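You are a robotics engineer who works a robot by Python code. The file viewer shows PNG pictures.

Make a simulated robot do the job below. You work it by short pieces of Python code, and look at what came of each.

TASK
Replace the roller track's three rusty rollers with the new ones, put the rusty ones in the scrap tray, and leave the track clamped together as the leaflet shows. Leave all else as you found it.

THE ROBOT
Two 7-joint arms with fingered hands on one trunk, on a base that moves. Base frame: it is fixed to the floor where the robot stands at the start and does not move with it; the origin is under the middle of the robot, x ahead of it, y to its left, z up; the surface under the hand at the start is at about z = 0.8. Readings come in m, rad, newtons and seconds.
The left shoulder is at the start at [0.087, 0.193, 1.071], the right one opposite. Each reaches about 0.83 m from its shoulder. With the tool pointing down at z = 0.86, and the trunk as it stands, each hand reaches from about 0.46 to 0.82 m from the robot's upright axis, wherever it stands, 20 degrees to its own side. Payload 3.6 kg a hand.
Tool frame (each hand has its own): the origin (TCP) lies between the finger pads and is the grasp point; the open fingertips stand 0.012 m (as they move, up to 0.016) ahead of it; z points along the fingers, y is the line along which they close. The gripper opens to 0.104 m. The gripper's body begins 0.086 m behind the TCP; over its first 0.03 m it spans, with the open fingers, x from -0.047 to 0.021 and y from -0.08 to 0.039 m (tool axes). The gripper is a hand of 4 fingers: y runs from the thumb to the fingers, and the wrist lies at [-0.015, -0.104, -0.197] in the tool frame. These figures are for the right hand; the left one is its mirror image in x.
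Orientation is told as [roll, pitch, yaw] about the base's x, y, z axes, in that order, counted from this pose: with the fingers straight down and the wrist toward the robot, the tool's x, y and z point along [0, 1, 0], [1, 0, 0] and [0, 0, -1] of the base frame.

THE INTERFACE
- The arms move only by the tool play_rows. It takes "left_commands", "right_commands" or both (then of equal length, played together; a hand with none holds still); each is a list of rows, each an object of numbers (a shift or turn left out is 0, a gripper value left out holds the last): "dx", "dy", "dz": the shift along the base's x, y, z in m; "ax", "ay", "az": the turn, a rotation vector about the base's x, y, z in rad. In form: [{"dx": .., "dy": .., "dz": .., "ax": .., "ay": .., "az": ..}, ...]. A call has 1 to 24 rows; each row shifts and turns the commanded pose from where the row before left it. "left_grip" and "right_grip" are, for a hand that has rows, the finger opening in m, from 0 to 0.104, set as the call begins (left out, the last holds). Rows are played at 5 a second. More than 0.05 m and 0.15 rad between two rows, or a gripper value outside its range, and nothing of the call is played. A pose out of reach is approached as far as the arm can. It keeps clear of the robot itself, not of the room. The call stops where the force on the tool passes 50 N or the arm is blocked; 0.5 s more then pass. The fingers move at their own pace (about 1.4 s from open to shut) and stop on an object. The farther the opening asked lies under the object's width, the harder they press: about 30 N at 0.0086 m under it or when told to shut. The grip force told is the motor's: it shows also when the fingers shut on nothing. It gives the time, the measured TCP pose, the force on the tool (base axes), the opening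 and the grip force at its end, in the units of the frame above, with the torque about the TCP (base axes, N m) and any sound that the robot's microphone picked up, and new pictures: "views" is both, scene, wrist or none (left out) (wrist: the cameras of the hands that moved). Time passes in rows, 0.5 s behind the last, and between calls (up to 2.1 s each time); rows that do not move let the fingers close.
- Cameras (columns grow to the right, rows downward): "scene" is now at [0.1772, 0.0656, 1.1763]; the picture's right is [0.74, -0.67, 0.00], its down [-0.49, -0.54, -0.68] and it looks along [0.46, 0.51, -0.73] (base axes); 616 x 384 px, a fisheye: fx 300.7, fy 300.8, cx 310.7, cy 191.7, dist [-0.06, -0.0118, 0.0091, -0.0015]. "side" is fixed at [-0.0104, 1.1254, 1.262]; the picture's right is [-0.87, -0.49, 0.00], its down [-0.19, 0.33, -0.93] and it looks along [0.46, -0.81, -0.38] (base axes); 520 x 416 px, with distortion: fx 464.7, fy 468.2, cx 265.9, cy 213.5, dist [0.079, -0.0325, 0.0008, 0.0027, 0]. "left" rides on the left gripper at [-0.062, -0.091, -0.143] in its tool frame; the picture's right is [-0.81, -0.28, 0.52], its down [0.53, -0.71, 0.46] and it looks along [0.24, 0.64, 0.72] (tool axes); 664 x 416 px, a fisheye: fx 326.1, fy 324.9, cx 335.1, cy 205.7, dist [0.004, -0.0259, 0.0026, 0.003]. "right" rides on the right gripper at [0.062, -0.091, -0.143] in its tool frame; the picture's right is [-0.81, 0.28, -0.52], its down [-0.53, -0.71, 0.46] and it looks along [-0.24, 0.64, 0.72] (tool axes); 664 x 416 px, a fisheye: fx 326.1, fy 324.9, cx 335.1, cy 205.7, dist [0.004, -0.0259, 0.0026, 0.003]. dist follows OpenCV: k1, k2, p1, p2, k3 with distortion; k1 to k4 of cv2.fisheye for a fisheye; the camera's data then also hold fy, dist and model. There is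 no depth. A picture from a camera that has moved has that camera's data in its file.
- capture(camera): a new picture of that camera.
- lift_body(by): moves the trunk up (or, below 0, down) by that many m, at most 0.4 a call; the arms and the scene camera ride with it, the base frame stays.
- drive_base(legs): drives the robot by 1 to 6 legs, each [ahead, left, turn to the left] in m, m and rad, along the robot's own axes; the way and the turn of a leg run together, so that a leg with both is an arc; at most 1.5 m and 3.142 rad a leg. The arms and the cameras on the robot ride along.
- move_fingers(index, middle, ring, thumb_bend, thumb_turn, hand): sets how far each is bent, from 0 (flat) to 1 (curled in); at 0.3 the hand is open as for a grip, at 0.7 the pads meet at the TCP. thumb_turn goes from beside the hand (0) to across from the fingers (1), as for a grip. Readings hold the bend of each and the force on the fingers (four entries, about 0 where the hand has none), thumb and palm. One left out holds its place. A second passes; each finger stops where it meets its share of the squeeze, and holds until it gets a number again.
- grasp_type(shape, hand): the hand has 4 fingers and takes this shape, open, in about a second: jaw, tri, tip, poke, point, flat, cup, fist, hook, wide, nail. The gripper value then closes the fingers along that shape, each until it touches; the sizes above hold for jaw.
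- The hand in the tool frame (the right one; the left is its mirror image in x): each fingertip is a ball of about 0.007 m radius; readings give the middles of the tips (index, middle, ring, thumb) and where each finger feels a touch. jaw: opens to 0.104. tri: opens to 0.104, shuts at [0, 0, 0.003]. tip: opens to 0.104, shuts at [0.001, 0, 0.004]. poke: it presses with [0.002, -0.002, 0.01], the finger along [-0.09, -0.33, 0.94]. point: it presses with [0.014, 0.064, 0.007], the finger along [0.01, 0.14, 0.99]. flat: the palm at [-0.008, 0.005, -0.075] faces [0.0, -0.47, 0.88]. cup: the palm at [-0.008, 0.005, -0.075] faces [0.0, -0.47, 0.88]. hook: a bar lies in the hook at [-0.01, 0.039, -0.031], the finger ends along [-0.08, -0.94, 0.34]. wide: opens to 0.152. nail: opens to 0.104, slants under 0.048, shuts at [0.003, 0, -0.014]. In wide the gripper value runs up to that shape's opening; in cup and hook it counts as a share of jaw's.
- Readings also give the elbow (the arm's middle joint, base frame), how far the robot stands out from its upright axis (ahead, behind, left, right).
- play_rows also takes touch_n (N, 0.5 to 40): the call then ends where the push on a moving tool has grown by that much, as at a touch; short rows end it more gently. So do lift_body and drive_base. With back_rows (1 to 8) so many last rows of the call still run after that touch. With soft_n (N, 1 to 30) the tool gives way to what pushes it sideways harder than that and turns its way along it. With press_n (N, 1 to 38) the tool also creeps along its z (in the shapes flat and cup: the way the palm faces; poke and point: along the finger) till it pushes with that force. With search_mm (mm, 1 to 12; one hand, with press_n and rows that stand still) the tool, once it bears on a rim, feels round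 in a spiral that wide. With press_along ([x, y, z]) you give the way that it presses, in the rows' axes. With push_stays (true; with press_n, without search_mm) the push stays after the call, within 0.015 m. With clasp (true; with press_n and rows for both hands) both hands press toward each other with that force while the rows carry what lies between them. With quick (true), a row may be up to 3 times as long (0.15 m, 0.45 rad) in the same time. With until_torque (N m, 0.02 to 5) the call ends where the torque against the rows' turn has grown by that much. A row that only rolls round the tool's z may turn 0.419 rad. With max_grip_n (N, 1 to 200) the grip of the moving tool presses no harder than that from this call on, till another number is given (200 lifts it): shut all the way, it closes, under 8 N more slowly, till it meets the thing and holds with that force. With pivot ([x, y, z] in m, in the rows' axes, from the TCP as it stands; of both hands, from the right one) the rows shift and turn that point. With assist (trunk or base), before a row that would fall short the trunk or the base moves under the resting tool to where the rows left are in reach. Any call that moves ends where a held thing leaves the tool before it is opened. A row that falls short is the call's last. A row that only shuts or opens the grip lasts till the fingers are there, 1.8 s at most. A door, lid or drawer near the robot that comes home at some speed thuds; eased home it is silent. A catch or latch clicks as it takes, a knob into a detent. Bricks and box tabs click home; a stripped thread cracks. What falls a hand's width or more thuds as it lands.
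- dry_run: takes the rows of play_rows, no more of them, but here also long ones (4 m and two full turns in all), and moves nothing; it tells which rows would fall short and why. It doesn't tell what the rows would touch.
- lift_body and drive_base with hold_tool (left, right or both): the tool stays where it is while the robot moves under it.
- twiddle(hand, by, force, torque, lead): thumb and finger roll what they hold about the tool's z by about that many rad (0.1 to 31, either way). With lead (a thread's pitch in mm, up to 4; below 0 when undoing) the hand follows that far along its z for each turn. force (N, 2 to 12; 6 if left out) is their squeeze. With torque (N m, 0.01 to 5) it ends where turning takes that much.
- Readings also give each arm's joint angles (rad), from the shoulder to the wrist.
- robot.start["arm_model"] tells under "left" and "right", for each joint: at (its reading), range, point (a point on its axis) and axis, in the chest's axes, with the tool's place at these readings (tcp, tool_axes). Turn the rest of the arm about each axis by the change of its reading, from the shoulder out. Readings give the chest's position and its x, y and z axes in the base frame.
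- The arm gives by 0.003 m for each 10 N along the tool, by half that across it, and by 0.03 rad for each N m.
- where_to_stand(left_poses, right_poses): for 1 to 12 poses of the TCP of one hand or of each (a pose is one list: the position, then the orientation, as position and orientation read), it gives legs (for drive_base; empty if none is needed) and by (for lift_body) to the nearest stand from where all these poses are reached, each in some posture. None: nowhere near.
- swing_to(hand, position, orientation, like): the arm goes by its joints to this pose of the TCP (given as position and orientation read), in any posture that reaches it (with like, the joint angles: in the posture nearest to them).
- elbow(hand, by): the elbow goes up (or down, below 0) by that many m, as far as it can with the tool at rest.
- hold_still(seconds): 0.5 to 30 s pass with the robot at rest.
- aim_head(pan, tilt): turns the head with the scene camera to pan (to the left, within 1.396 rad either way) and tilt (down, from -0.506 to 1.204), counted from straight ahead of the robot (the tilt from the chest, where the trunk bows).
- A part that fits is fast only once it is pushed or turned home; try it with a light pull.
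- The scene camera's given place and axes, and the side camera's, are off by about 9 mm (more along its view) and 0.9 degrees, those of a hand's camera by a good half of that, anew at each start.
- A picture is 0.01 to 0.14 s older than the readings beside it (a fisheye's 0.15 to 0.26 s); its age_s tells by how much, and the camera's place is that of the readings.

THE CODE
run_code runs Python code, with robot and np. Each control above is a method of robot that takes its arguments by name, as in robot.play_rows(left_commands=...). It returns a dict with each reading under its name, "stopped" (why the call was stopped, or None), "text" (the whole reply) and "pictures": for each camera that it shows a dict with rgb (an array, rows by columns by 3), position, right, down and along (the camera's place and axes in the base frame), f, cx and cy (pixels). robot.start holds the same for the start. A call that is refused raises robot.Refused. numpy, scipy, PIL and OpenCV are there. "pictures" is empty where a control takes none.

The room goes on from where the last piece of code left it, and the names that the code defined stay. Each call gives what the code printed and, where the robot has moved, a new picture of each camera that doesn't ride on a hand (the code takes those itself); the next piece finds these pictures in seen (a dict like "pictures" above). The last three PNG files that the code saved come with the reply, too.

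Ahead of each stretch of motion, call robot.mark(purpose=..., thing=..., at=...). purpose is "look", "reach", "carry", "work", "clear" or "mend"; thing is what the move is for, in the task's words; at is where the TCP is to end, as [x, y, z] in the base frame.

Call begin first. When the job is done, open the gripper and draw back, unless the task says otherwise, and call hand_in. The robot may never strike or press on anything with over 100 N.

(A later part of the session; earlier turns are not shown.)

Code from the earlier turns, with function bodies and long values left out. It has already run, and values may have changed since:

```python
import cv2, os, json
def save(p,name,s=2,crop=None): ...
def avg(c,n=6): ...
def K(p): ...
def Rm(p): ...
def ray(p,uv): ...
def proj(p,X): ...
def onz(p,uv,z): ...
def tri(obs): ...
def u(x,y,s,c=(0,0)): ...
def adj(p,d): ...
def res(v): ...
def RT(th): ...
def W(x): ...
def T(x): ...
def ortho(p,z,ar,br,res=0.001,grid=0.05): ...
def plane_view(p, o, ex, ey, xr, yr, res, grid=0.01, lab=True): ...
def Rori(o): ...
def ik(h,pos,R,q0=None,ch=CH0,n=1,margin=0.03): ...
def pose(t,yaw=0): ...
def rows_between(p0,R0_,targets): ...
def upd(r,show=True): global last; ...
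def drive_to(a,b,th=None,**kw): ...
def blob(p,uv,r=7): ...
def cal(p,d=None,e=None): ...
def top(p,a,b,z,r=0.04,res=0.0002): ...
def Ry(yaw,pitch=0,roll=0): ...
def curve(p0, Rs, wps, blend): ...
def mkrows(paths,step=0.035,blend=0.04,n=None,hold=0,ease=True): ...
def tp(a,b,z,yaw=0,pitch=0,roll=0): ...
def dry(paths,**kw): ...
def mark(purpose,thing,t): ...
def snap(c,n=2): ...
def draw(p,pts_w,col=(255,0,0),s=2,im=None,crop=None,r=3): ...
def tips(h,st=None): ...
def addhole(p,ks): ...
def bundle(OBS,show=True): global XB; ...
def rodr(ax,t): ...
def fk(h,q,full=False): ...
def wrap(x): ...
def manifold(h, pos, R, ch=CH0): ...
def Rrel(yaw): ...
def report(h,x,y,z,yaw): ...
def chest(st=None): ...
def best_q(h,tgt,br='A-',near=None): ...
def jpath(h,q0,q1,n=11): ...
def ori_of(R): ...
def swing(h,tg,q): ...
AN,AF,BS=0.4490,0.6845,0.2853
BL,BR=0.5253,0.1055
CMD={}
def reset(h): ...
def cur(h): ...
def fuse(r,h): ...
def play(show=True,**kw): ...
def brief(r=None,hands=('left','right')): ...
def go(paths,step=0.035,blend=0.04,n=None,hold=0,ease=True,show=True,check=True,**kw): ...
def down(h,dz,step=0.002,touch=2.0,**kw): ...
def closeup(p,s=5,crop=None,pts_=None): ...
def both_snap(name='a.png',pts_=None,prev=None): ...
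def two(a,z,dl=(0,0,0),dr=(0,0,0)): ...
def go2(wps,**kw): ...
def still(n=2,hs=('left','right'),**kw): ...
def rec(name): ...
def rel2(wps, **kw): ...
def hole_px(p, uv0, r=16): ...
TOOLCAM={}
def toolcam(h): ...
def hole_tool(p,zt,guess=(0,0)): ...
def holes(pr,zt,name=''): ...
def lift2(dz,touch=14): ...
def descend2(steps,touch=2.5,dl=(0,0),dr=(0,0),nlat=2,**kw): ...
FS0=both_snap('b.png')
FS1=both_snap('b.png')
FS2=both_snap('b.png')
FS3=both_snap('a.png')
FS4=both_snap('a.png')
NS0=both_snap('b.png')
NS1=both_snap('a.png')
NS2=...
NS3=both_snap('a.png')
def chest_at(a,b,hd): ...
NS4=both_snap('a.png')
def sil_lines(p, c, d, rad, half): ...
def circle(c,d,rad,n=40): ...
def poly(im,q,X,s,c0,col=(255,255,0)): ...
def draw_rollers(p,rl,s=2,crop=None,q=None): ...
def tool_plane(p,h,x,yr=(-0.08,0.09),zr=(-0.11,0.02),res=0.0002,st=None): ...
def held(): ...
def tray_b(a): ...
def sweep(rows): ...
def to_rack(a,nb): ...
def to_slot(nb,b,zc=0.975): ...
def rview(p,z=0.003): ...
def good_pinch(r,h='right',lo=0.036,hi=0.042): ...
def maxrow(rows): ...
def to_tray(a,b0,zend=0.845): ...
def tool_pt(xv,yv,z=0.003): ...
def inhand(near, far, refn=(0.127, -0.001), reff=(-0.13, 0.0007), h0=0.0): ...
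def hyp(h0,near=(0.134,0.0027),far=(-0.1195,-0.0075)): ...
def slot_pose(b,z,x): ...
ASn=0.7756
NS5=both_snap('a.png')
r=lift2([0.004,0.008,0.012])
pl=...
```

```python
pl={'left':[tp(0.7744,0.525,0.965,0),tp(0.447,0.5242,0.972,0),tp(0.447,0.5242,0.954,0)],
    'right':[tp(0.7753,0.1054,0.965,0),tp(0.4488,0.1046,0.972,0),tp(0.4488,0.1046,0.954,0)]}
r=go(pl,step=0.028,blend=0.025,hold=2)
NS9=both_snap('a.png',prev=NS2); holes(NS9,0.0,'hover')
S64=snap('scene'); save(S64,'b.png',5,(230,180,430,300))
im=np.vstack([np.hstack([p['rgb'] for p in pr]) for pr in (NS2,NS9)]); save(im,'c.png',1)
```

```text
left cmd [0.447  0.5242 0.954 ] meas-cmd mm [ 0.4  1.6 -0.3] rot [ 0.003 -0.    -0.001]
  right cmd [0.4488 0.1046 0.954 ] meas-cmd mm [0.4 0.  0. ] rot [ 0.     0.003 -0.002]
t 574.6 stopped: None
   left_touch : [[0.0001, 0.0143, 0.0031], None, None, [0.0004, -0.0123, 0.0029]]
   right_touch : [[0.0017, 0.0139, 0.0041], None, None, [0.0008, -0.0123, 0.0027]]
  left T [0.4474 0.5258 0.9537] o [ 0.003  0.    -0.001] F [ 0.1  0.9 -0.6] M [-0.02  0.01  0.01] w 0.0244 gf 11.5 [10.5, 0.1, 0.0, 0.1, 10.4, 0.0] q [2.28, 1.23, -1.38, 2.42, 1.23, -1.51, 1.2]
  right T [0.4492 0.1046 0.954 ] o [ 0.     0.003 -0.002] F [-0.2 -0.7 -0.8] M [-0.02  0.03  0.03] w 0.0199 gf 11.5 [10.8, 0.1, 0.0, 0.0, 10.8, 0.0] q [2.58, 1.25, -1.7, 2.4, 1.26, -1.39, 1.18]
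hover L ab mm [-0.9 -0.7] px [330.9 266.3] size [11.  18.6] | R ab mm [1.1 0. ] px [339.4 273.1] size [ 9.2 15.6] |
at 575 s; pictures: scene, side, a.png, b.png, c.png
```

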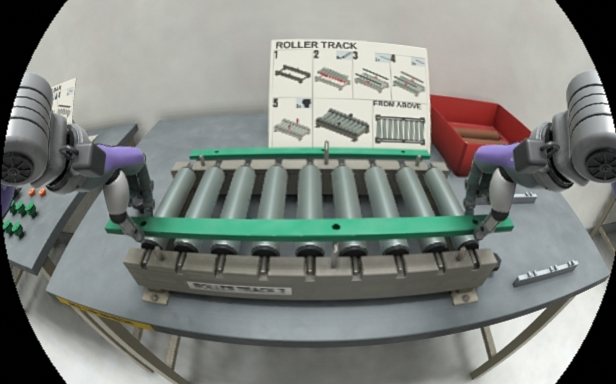

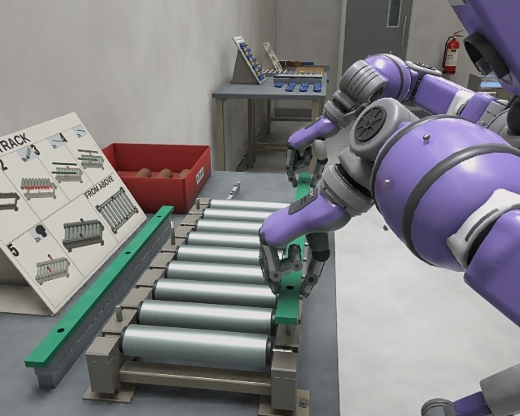

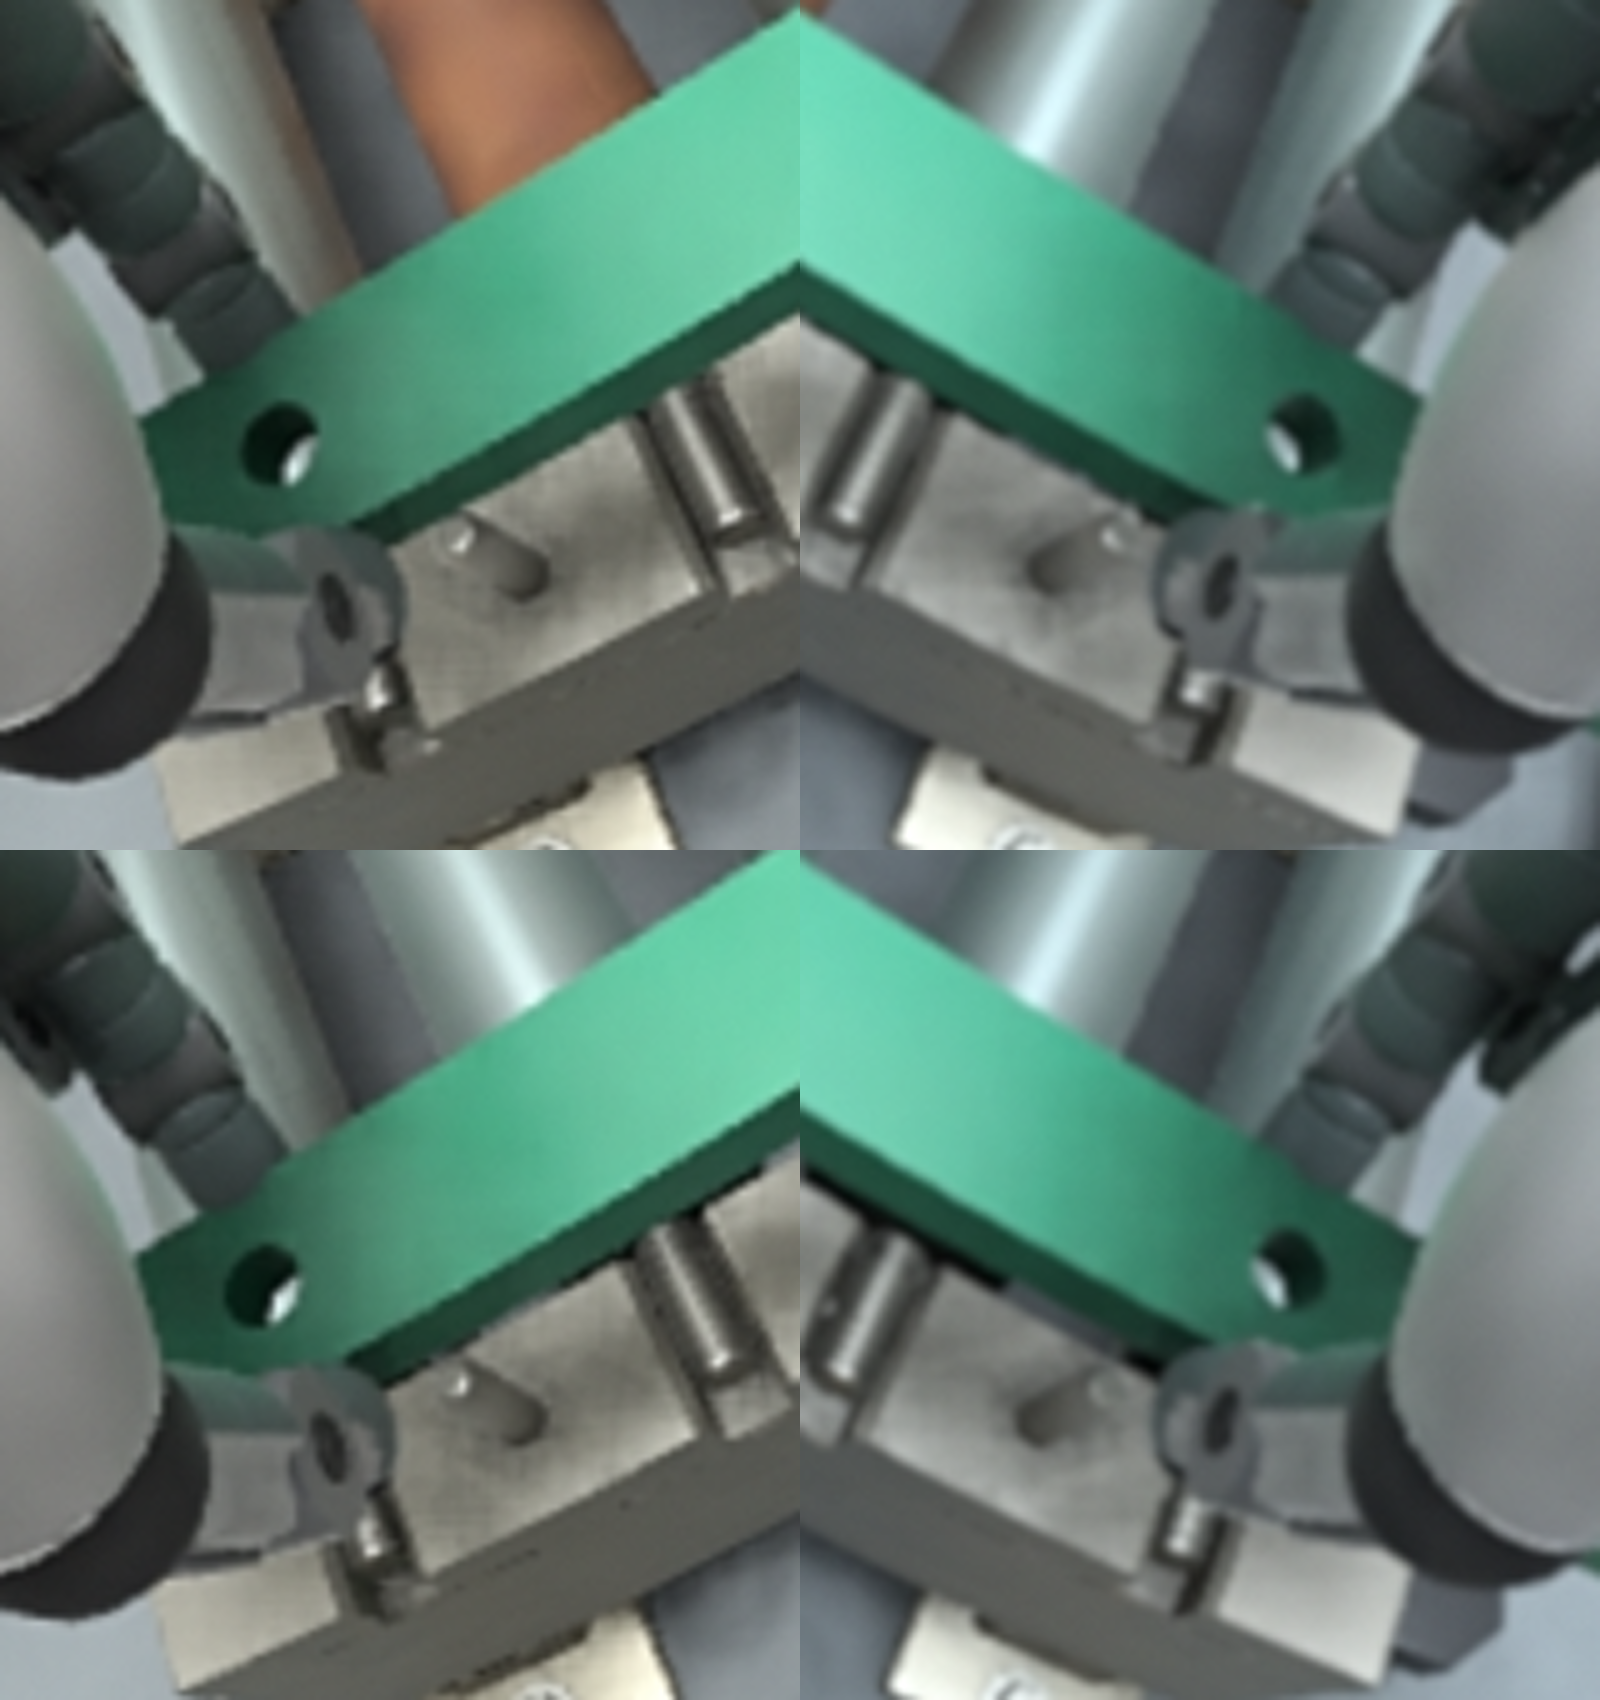

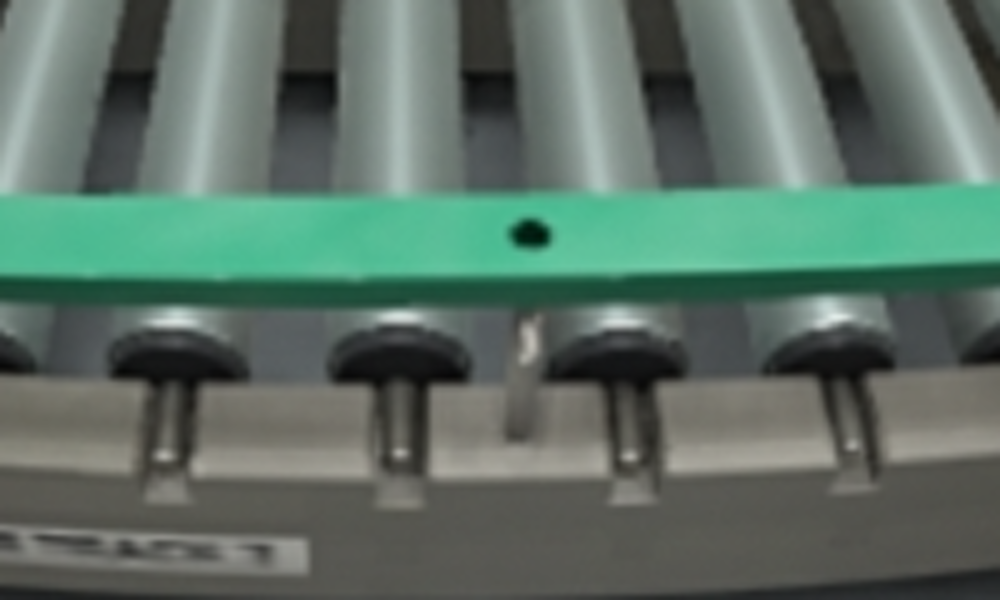

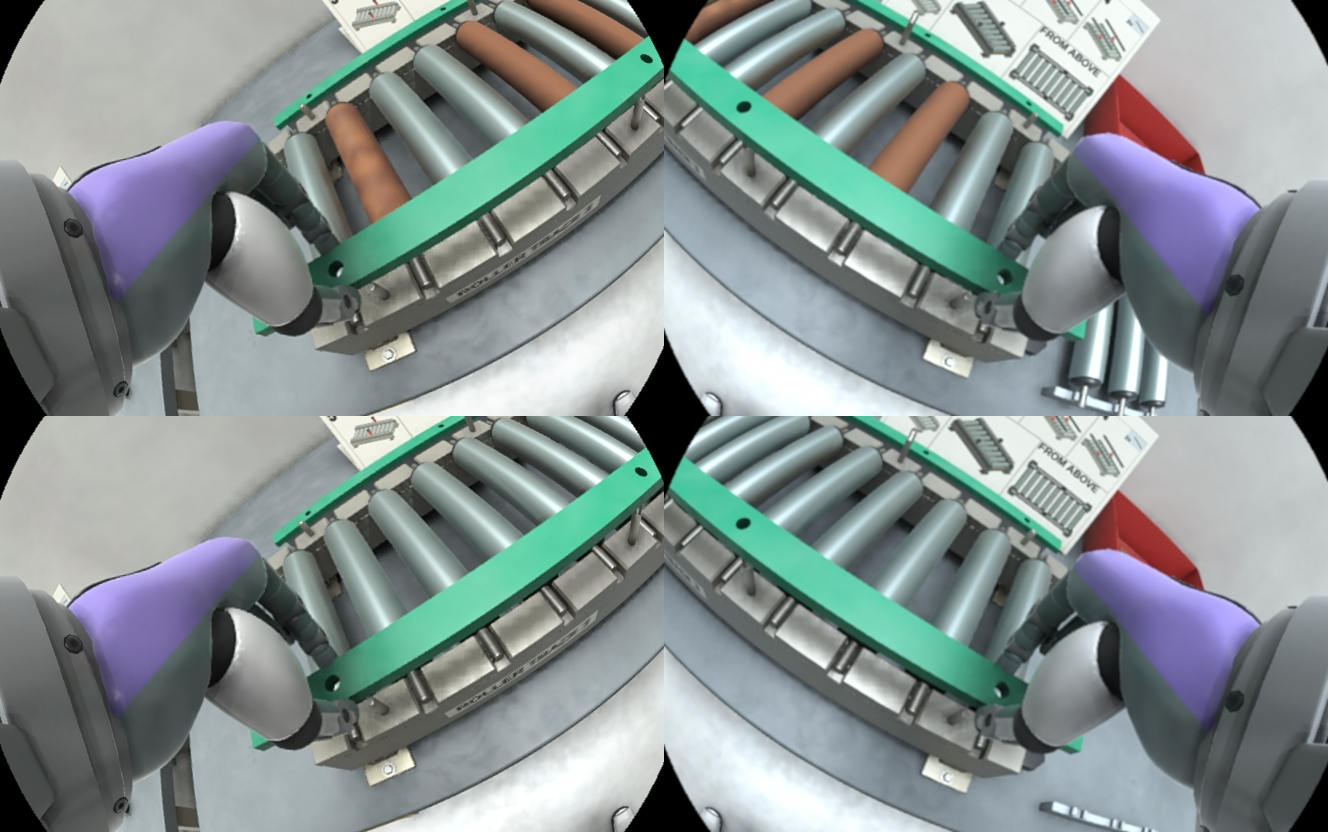

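```python
def toolrect(p,h,z,cx=0,cy=0,half=0.03,res=0.00025):
    cam=dict(TOOLCAM[h]); 
    g=np.arange(-half,half+1e-9,res); X,Y=np.meshgrid(g+cx,g+cy)
    uv=proj(cam,np.stack([X.ravel(),Y.ravel(),np.full(X.size,z)],1)).reshape(X.shape+(2,)).astype(np.float32)
    return cv2.remap(p['rgb'],np.ascontiguousarray(uv[...,0]),np.ascontiguousarray(uv[...,1]),cv2.INTER_CUBIC)
def tshift(pa,pb,h,z,cx,cy,wx,wy,srch=0.007,res=0.00025,zb=None):
    A=toolrect(pa,h,z,cx,cy); B=toolrect(pb,h,z if zb is None else zb,cx,cy); n=A.shape[0]//2
    def f(I):
        G=cv2.cvtColor(I,cv2.COLOR_RGB2GRAY).astype(np.float32); G=np.log(G+10)
        return cv2.GaussianBlur(G,(0,0),1.5)-cv2.GaussianBlur(G,(0,0),12)
    a,b=f(A),f(B); nx,ny,s=int(wx/res),int(wy/res),int(srch/res)
    m=cv2.matchTemplate(b[n-ny-s:n+ny+s+1,n-nx-s:n+nx+s+1],a[n-ny:n+ny+1,n-nx:n+nx+1],cv2.TM_CCOEFF_NORMED)
    j,i=np.unravel_index(m.argmax(),m.shape)
    return np.array([(j-s)*res,(i-s)*res]),float(m.max()),A,B    # (a,b) = (tool y, tool x) at yaw 0
def align(ref,now,zt,zp,name='a.png',ztb=None):
    out=[];ims=[]
    for k,h in enumerate(('left','right')):
        sg=1 if h=='right' else -1
        dh,qh,A,B=tshift(ref[k],now[k],h,zt,0,0,0.0075,0.0075,zb=ztb)
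        dp,qp,C,D_=tshift(ref[k],now[k],h,zp,sg*0.016,-0.006,0.022,0.009)
        print(h,'hole shift',(dh*1e3).round(2),round(qh,2),'rail shift',(dp*1e3).round(2),round(qp,2),'=> move (a,b) mm',((dp-dh)*1e3).round(2))
        out.append(dp-dh); ims.append(np.hstack([A,B,C,D_]))
    save(np.vstack(ims),name,1.5)
    return out
o=align(NS2,NS9,0.0,0.073)
```

```text
left hole shift [2.   1.25] 0.97 rail shift [1.25 0.5 ] 0.95 => move (a,b) mm [-0.75 -0.75]
right hole shift [1.   2.25] 0.98 rail shift [-1.    0.75] 0.93 => move (a,b) mm [-2.  -1.5]
at 575 s; pictures: a.png
```

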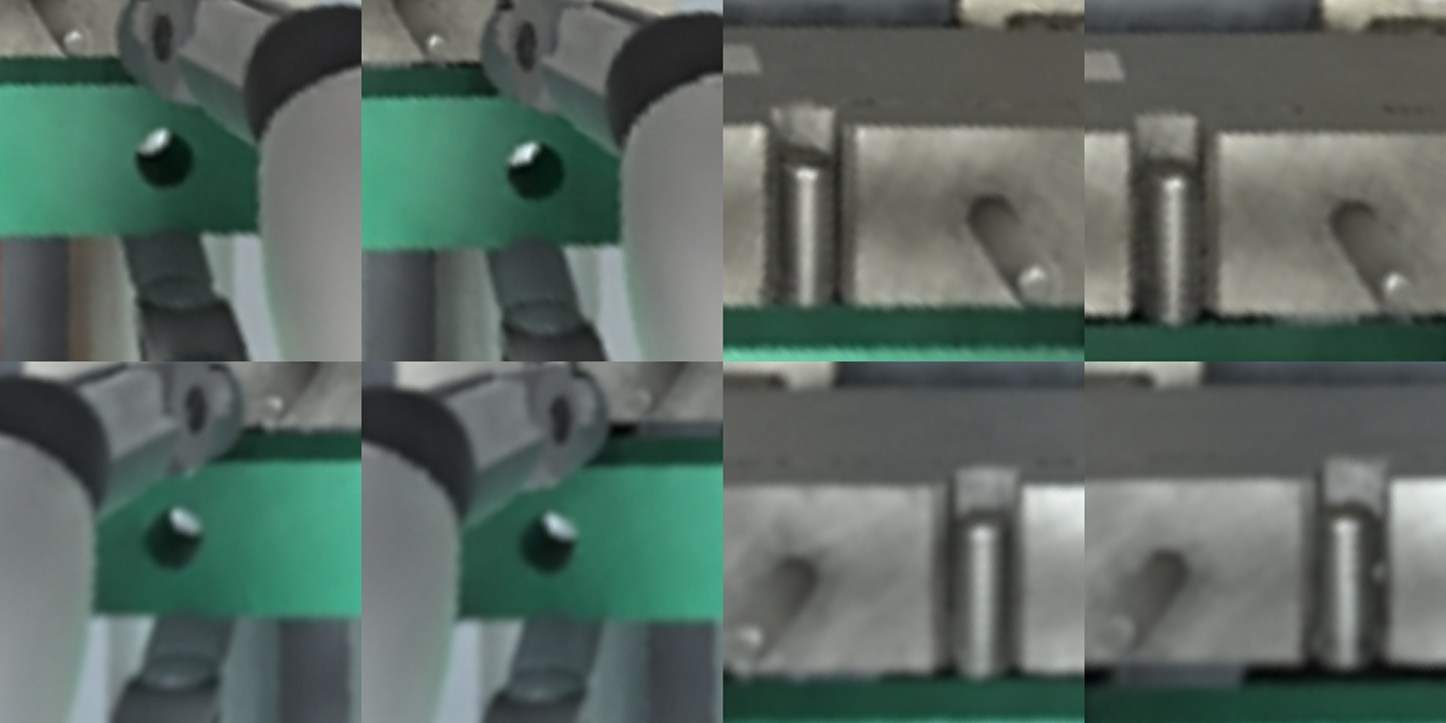

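```python
def low2(dl,dr,z1,z2,step=0.0035,touch=3.0,hold=0):
    pl={}
    for h,d in (('left',dl),('right',dr)):
        t=T(CMD[h][0]); R_=CMD[h][1].copy()
        pl[h]=[(W([t[0]+d[0],t[1]+d[1],z1]),R_),(W([t[0]+d[0],t[1]+d[1],z2]),R_)]
    return go(pl,step=step,blend=0.002,ease=False,touch_n=touch,hold=hold)
r=low2((-0.0003,-0.0012),(-0.0014,-0.0012),0.947,0.917,hold=2)
NS10=both_snap('a.png'); holes(NS10,0.0,'on stud')
S65=snap('scene'); save(S65,'b.png',5,(230,180,430,300))
```

```text
left cmd [0.4467 0.523  0.917 ] meas-cmd mm [-0.3  0.9 -1.1] rot [ 0.006 -0.001 -0.003]
  right cmd [0.4474 0.1034 0.917 ] meas-cmd mm [-0.5 -0.7 -0.9] rot [ 0.     0.003 -0.002]
t 577.4 stopped: None
   left_touch : [[0.0002, 0.0143, 0.0028], None, None, [-0.0007, -0.0113, 0.0029]]
   right_touch : [[0.0008, 0.014, 0.0031], None, None, [0.0014, -0.0122, 0.0031]]
  left T [0.4464 0.5239 0.9159] o [ 0.006 -0.001 -0.003] F [-0.1  0.4 -0.6] M [-0.   -0.01  0.  ] w 0.023 gf 11.6 [10.0, 0.0, 0.0, 0.1, 9.9, 0.0] q [2.19, 1.24, -1.42, 2.45, 1.1, -1.45, 1.23]
  right T [0.4469 0.1027 0.9161] o [ 0.     0.003 -0.002] F [ 0.1 -0.5 -0.7] M [-0.01  0.01  0.01] w 0.0199 gf 11.9 [10.8, 0.0, 0.0, 0.1, 10.8, 0.1] q [2.48, 1.27, -1.75, 2.44, 1.13, -1.33, 1.22]
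on stud L ab mm [-1.6 -1.6] px [332.7 266.5] size [13.1 16.5] | R ab mm [0.4 1.2] px [337.5 273.2] size [13.1 15.8] |
at 577 s; pictures: scene, side, a.png, b.png
```

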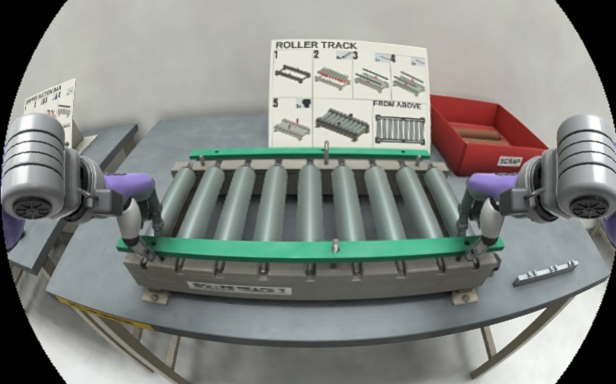

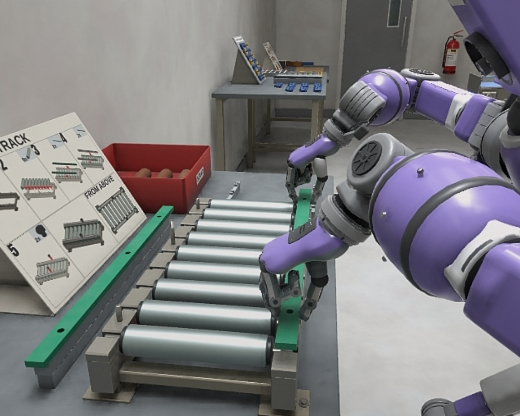

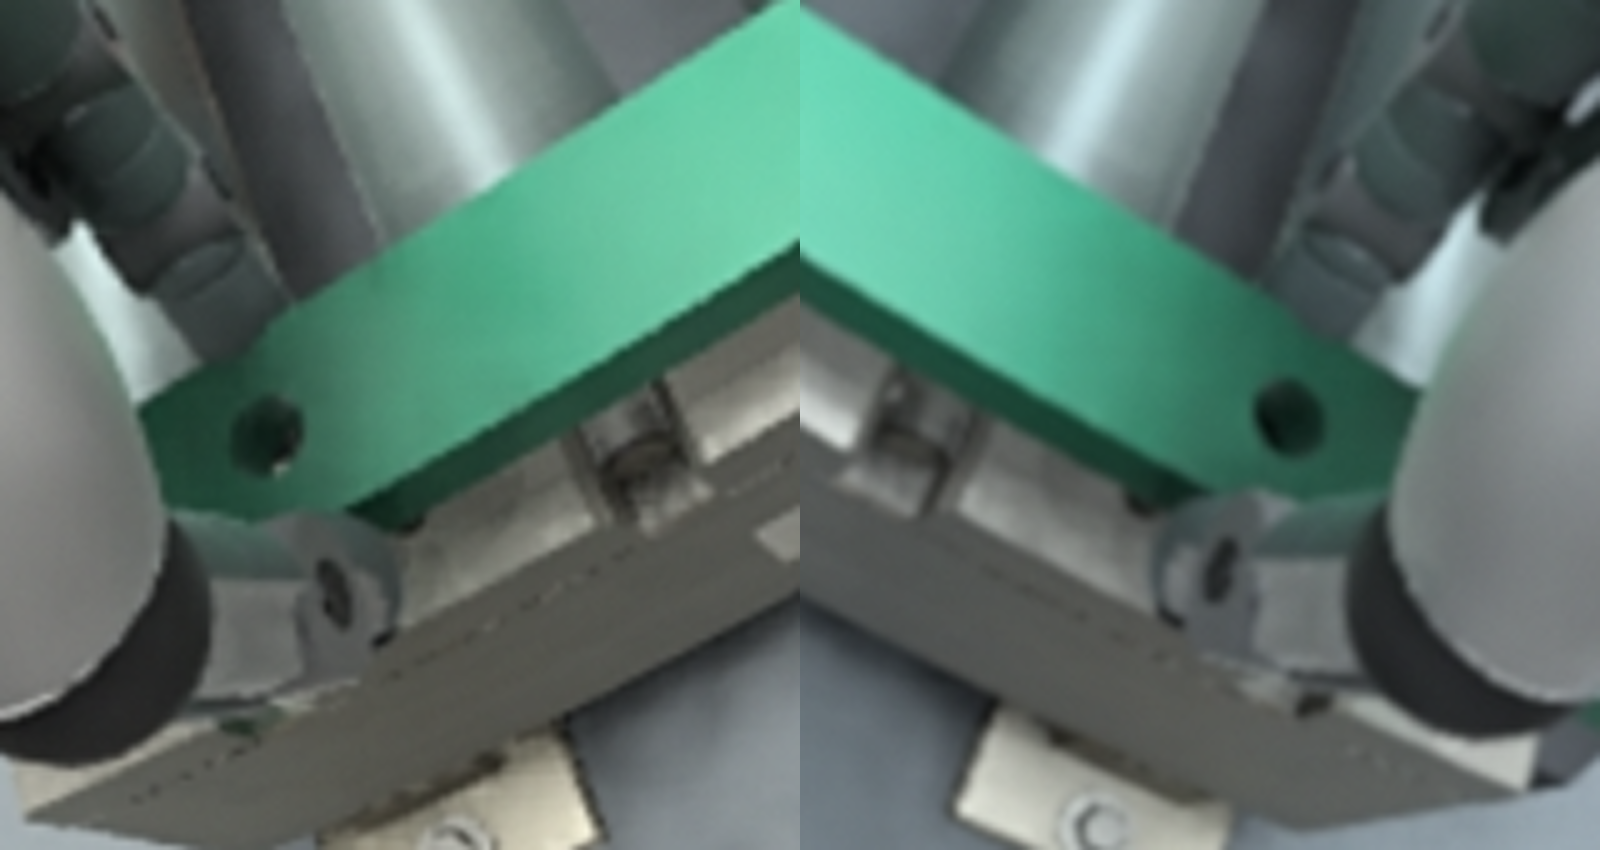

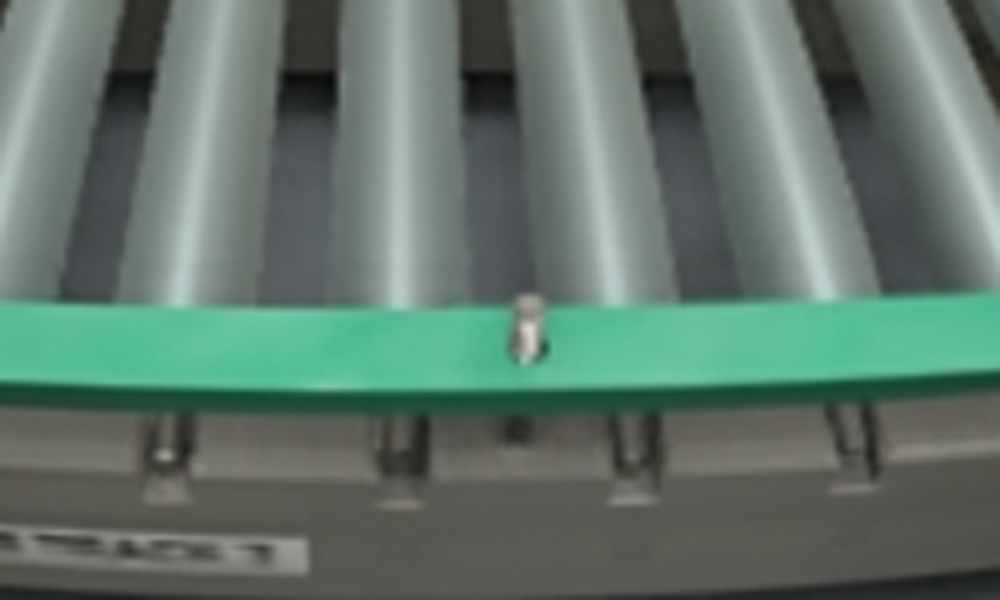

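```python
r=low2((0.0003,0.0003),(0.0003,0.0003),0.914,0.888,hold=0)
NS11=both_snap('a.png',prev=NS1)
```

```text
left cmd [0.447  0.5233 0.8928] meas-cmd mm [-0.7  0.3 -0. ] rot [ 0.004 -0.002 -0.003]
  right cmd [0.4477 0.1037 0.8922] meas-cmd mm [ 0.3  0.6 -0. ] rot [ 0.002  0.003 -0.002]
t 579.9 stopped: stopped in row 9 (left hand): the force on the tool changed by as much as was asked; the commanded pose now lies on the row's line, as far along as the tool got
   left_touch : [[-0.001, 0.0144, 0.003], None, None, [-0.0003, -0.0119, 0.0021]]
   right_touch : [[0.0004, 0.0138, 0.0042], None, None, [-0.0002, -0.0122, 0.0028]]
  left T [0.4463 0.5236 0.8928] o [ 0.004 -0.002 -0.003] F [1.5 1.1 0.7] M [ 0.01 -0.   -0.01] w 0.0251 gf 11.9 [11.0, 0.0, 0.1, 0.0, 10.4, 0.1] q [2.1, 1.25, -1.46, 2.46, 0.98, -1.4, 1.25]
  right T [0.448  0.1043 0.8922] o [ 0.002  0.003 -0.002] F [-0.4 -0.2  0.3] M [-0.   -0.01  0.02] w 0.0206 gf 11.8 [11.5, 0.0, 0.0, 0.1, 11.8, 0.0] q [2.4, 1.27, -1.79, 2.44, 1.01, -1.29, 1.26]
at 580 s; pictures: scene, side, a.png
```

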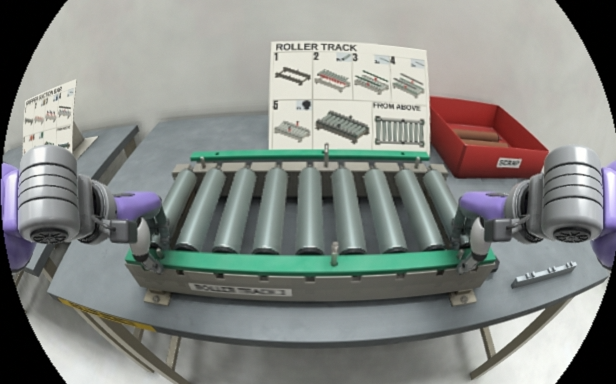

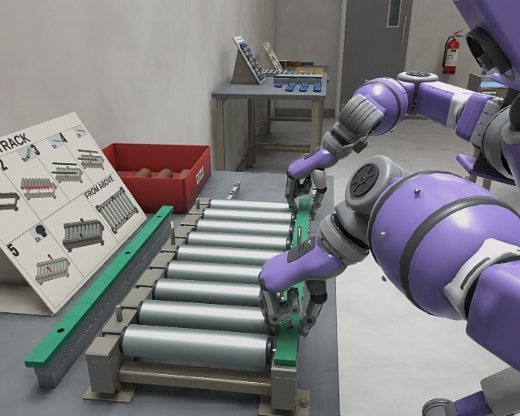

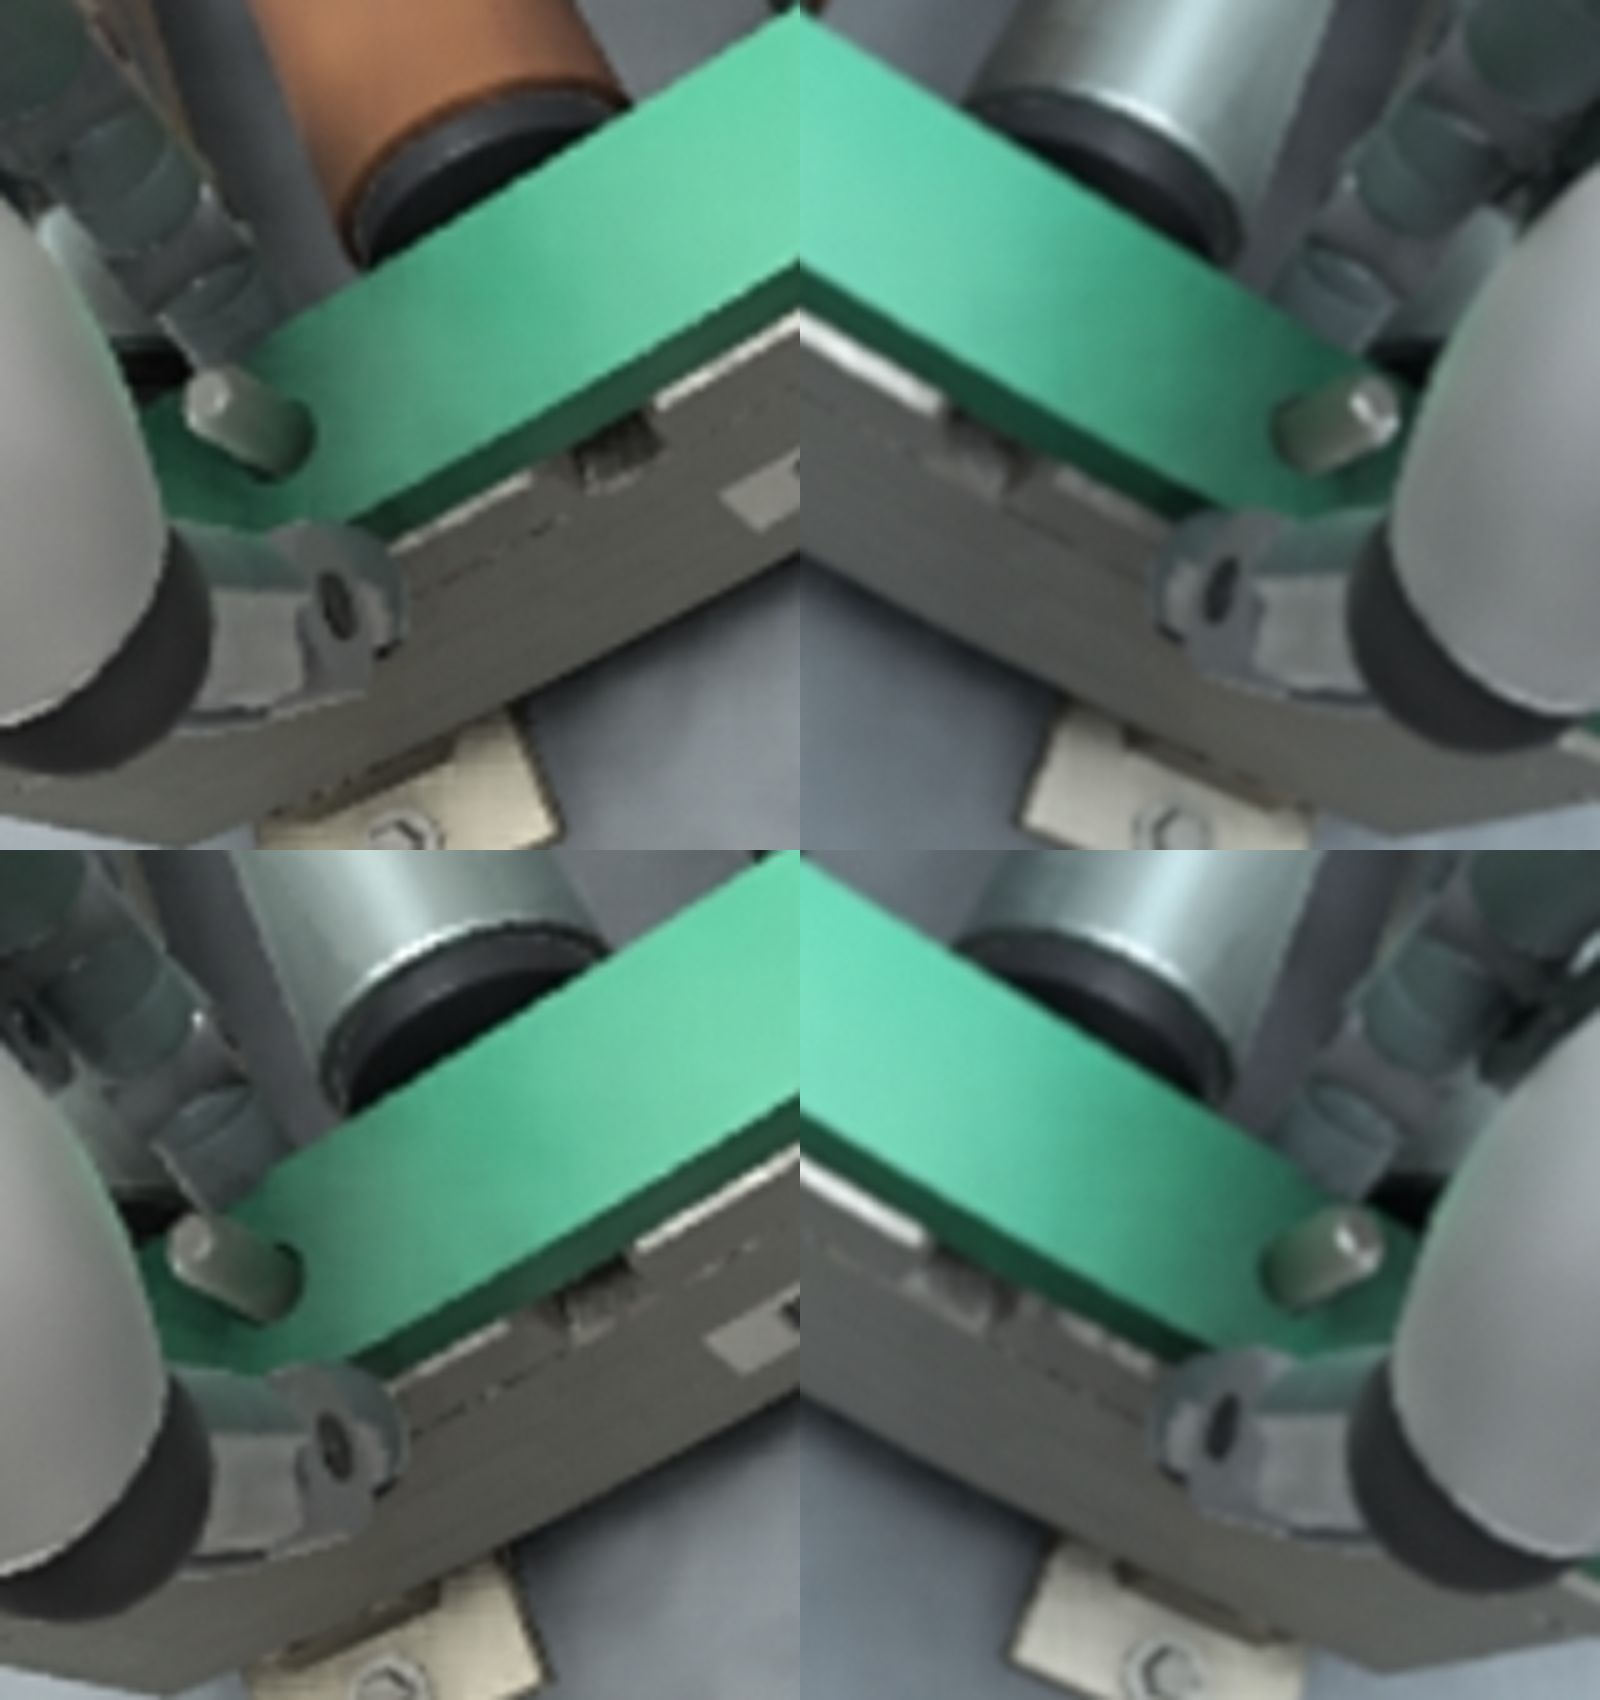

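```python
mark('clear','near strip',[AN,BR,0.955])
r=still(2,left_grip=0.042,right_grip=0.042)
mark('reach','far strip',[0.774,BR,0.857])
tl_,tr_=T(CMD['left'][0]),T(CMD['right'][0])
pl={'left':[tp(tl_[0],tl_[1],0.955,0),tp(0.774,0.5248,0.96,0),tp(0.774,0.5248,0.876,0)],
    'right':[tp(tr_[0],tr_[1],0.955,0),tp(0.774,0.1065,0.96,0),tp(0.774,0.1065,0.877,0)]}
r=go(pl,step=0.03,blend=0.025,hold=2)
FS5=both_snap('a.png'); holes(FS5,0.020,'hover')
```

```text
left cmd [0.4468 0.5234 0.8928] meas-cmd mm [-0.9  0.3 -0. ] rot [ 0.006 -0.002 -0.003]
  right cmd [0.4478 0.1039 0.8922] meas-cmd mm [ 0.3  0.6 -0.1] rot [ 0.     0.003 -0.002]
t 581.5 stopped: None
  left T [0.4461 0.5236 0.8928] o [ 0.006 -0.002 -0.003] F [0.1 0.1 0.2] M [ 0.01 -0.    0.01] w 0.0429 gf 0.2 [0.0, 0.1, 0.0, 0.1, 0.0, 0.1] q [2.1, 1.25, -1.46, 2.46, 0.99, -1.4, 1.25]
  right T [0.448  0.1043 0.8921] o [ 0.     0.003 -0.002] F [ 0.1 -0.2  0.3] M [ 0.01 -0.01  0.01] w 0.0402 gf 0.1 [0.0, 0.0, 0.0, 0.1, 0.0, 0.0] q [2.4, 1.27, -1.79, 2.44, 1.01, -1.29, 1.26]
  left cmd [0.7742 0.5247 0.8756] meas-cmd mm [ 0.6 -0.2 -1.5] rot [ 0.004 -0.002 -0.003]
  right cmd [0.7739 0.1066 0.8766] meas-cmd mm [-0.3  0.6 -1.4] rot [ 0.     0.003 -0.002]
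t 586.2 stopped: None
  left T [0.7746 0.5246 0.8745] o [ 0.004 -0.002 -0.003] F [-0.3 -0.6  0.2] M [-0.03 -0.02  0.  ] w 0.0432 gf 0.0 [0.0, 0.1, 0.0, 0.0, 0.0, 0.0] q [2.1, 0.39, -1.43, 0.71, 1.22, -1.0, 0.38]
  right T [0.7737 0.1071 0.8756] o [ 0.     0.003 -0.002] F [-0.1  0.3  0.2] M [ 0.01  0.01 -0.02] w 0.0402 gf 0.1 [0.1, 0.0, 0.0, 0.0, 0.0, 0.0] q [2.18, 0.38, -1.64, 0.67, 1.42, -0.93, 0.36]
hover L ab mm [ 0.5 -1.3] px [349.  274.2] size [13.2 16.1] | R ab mm [ 2.5 -2.9] px [326.7 283. ] size [12.3 14.9] |
at 586 s; pictures: scene, side, a.png
```

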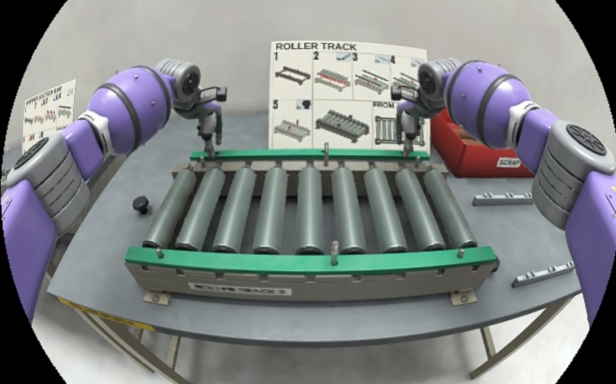

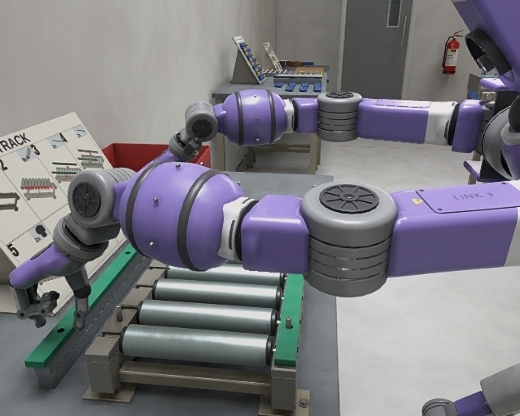

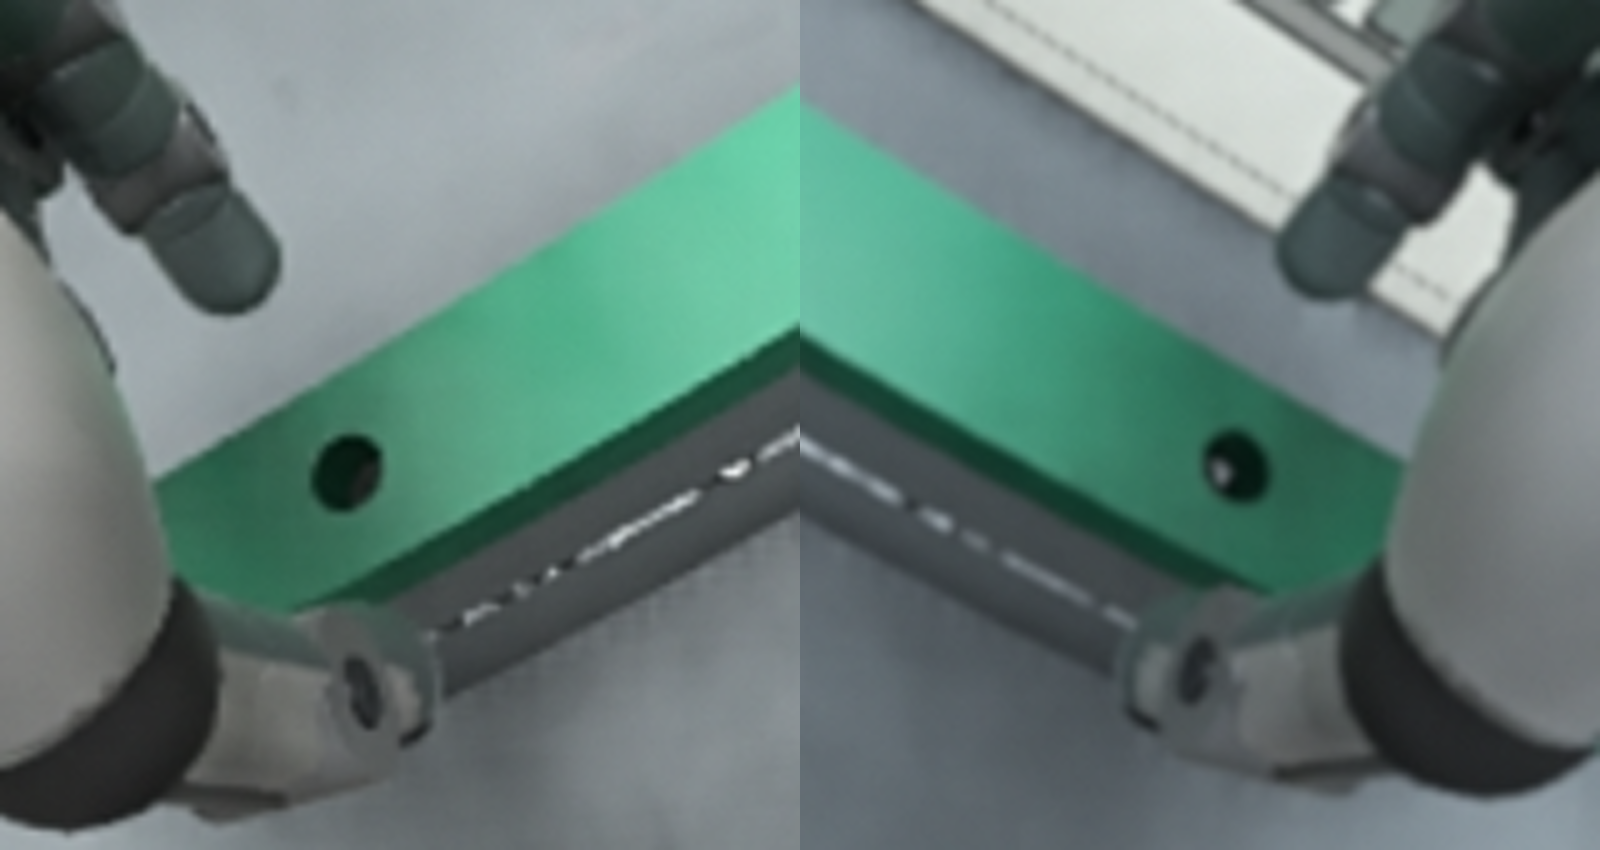

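```python
r=go({'left':[tp(0.7748,0.5248,0.8575,0)],'right':[tp(0.7745,0.1062,0.858,0)]},step=0.004,ease=False,touch_n=2.5)
if not r['stopped']:
    r=still(3,left_grip=0.0,right_grip=0.0,max_grip_n=12)
    FS7=both_snap('a.png',prev=FS1); holes(FS7,0.0,'closed')
    def pinch_ok(r,lo,hi):
        ok=True
        for h in ('left','right'):
            t=r.get(h+'_touch')
            ok&=bool(t and t[0] and t[3] and lo<t[0][1]-t[3][1]<hi and max(t[0][2],t[3][2])<0.0075)
        return ok
    if pinch_ok(r,0.023,0.029):
        mark('carry','far strip',[AF,BR,0.891])
        r=lift2([0.004,0.008,0.012])
        FS8=both_snap('b.png',prev=FS2)
        for k,h in enumerate(('left','right')):
            print(h,(tshift(FS2[k],FS8[k],h,0.0,0,0,0.0075,0.0075)[0]*1e3).round(2))
        print([T(np.array(FS2[0]['state'][h+'_position'])).round(4) for h in ('left','right')])
```

```text
left cmd [0.7749 0.525  0.857 ] meas-cmd mm [ 0.5  0.8 -2. ] rot [ 0.004 -0.002 -0.003]
  right cmd [0.7745 0.1064 0.8578] meas-cmd mm [ 0.2  0.7 -1. ] rot [ 0.002  0.003 -0.002]
t 587.7 stopped: None
  left T [0.7753 0.5256 0.8555] o [ 0.004 -0.002 -0.003] F [-0.2  0.1  0.2] M [0. 0. 0.] w 0.0432 gf 0.1 [0.0, 0.0, 0.0, 0.0, 0.0, 0.1] q [2.07, 0.39, -1.43, 0.7, 1.2, -0.97, 0.38]
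  right T [0.7747 0.1069 0.857 ] o [ 0.002  0.003 -0.002] F [0.  0.1 0.1] M [0.04 0.03 0.02] w 0.0402 gf 0.1 [0.0, 0.0, 0.0, 0.0, 0.0, 0.0] q [2.14, 0.37, -1.64, 0.65, 1.4, -0.9, 0.36]
  left cmd [0.7749 0.525  0.857 ] meas-cmd mm [ 0.4  0.6 -1.4] rot [ 0.005 -0.002 -0.002]
  right cmd [0.7745 0.1064 0.8578] meas-cmd mm [ 0.3  0.8 -1.3] rot [-0.     0.002 -0.001]
t 590.0 stopped: None
   left_touch : [[-0.0002, 0.0113, 0.0045], None, None, [-0.0002, -0.0141, 0.0029]]
   right_touch : [[-0.0004, 0.0139, 0.0043], None, None, [0.0001, -0.0116, 0.0029]]
  left T [0.7753 0.5256 0.8556] o [ 0.006 -0.002 -0.003] F [0.1 0.  0.2] M [-0.01  0.02  0.  ] w 0.023 gf 11.9 [10.6, 0.1, 0.0, 0.1, 10.6, 0.0] q [2.08, 0.39, -1.43, 0.7, 1.2, -0.97, 0.38]
  right T [0.7749 0.1071 0.8565] o [ 0.     0.003 -0.002] F [ 0.  -0.1  0.1] M [-0.01  0.01  0.  ] w 0.0224 gf 12.3 [11.1, 0.0, 0.1, 0.1, 11.0, 0.1] q [2.14, 0.37, -1.64, 0.65, 1.4, -0.9, 0.36]
closed L ab mm [-2.1 -2.8] px [334.8 266.1] size [13.8 17.4] | R ab mm [-2.1 -1.9] px [340.8 279.3] size [19.2 24. ] |
  left cmd [0.7749 0.525  0.881 ] meas-cmd mm [ 0.   1.1 -0.9] rot [ 0.003 -0.002 -0.002]
  right cmd [0.7745 0.1064 0.8818] meas-cmd mm [-0.  -0.2 -0.9] rot [ 0.002  0.002 -0.001]
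t 591.5 stopped: None
   left_touch : [[0.0001, 0.0132, 0.0042], None, None, [-0.0007, -0.0131, 0.0014]]
   right_touch : [[0.0005, 0.0145, 0.0047], None, None, [0.0002, -0.0119, 0.0021]]
  left T [0.7749 0.5261 0.8801] o [ 0.004 -0.002 -0.003] F [ 0.1  0.1 -0.6] M [-0.03 -0.01  0.  ] w 0.0231 gf 12.3 [10.9, 0.0, 0.1, 0.1, 10.9, 0.0] q [2.11, 0.39, -1.41, 0.71, 1.21, -1.01, 0.38]
  right T [0.7745 0.1062 0.8809] o [ 0.002  0.003 -0.002] F [-0.7  0.3 -1.1] M [ 0.01  0.03 -0.03] w 0.0224 gf 12.1 [11.1, 0.1, 0.0, 0.0, 10.9, 0.0] q [2.18, 0.37, -1.62, 0.66, 1.4, -0.94, 0.35]
left [1.   0.75]
right [ 1.75 -2.  ]
[array([0.6855, 0.5262, 0.9554]), array([0.6853, 0.1054, 0.954 ])]
at 592 s; pictures: scene, side, a.png, b.png
```

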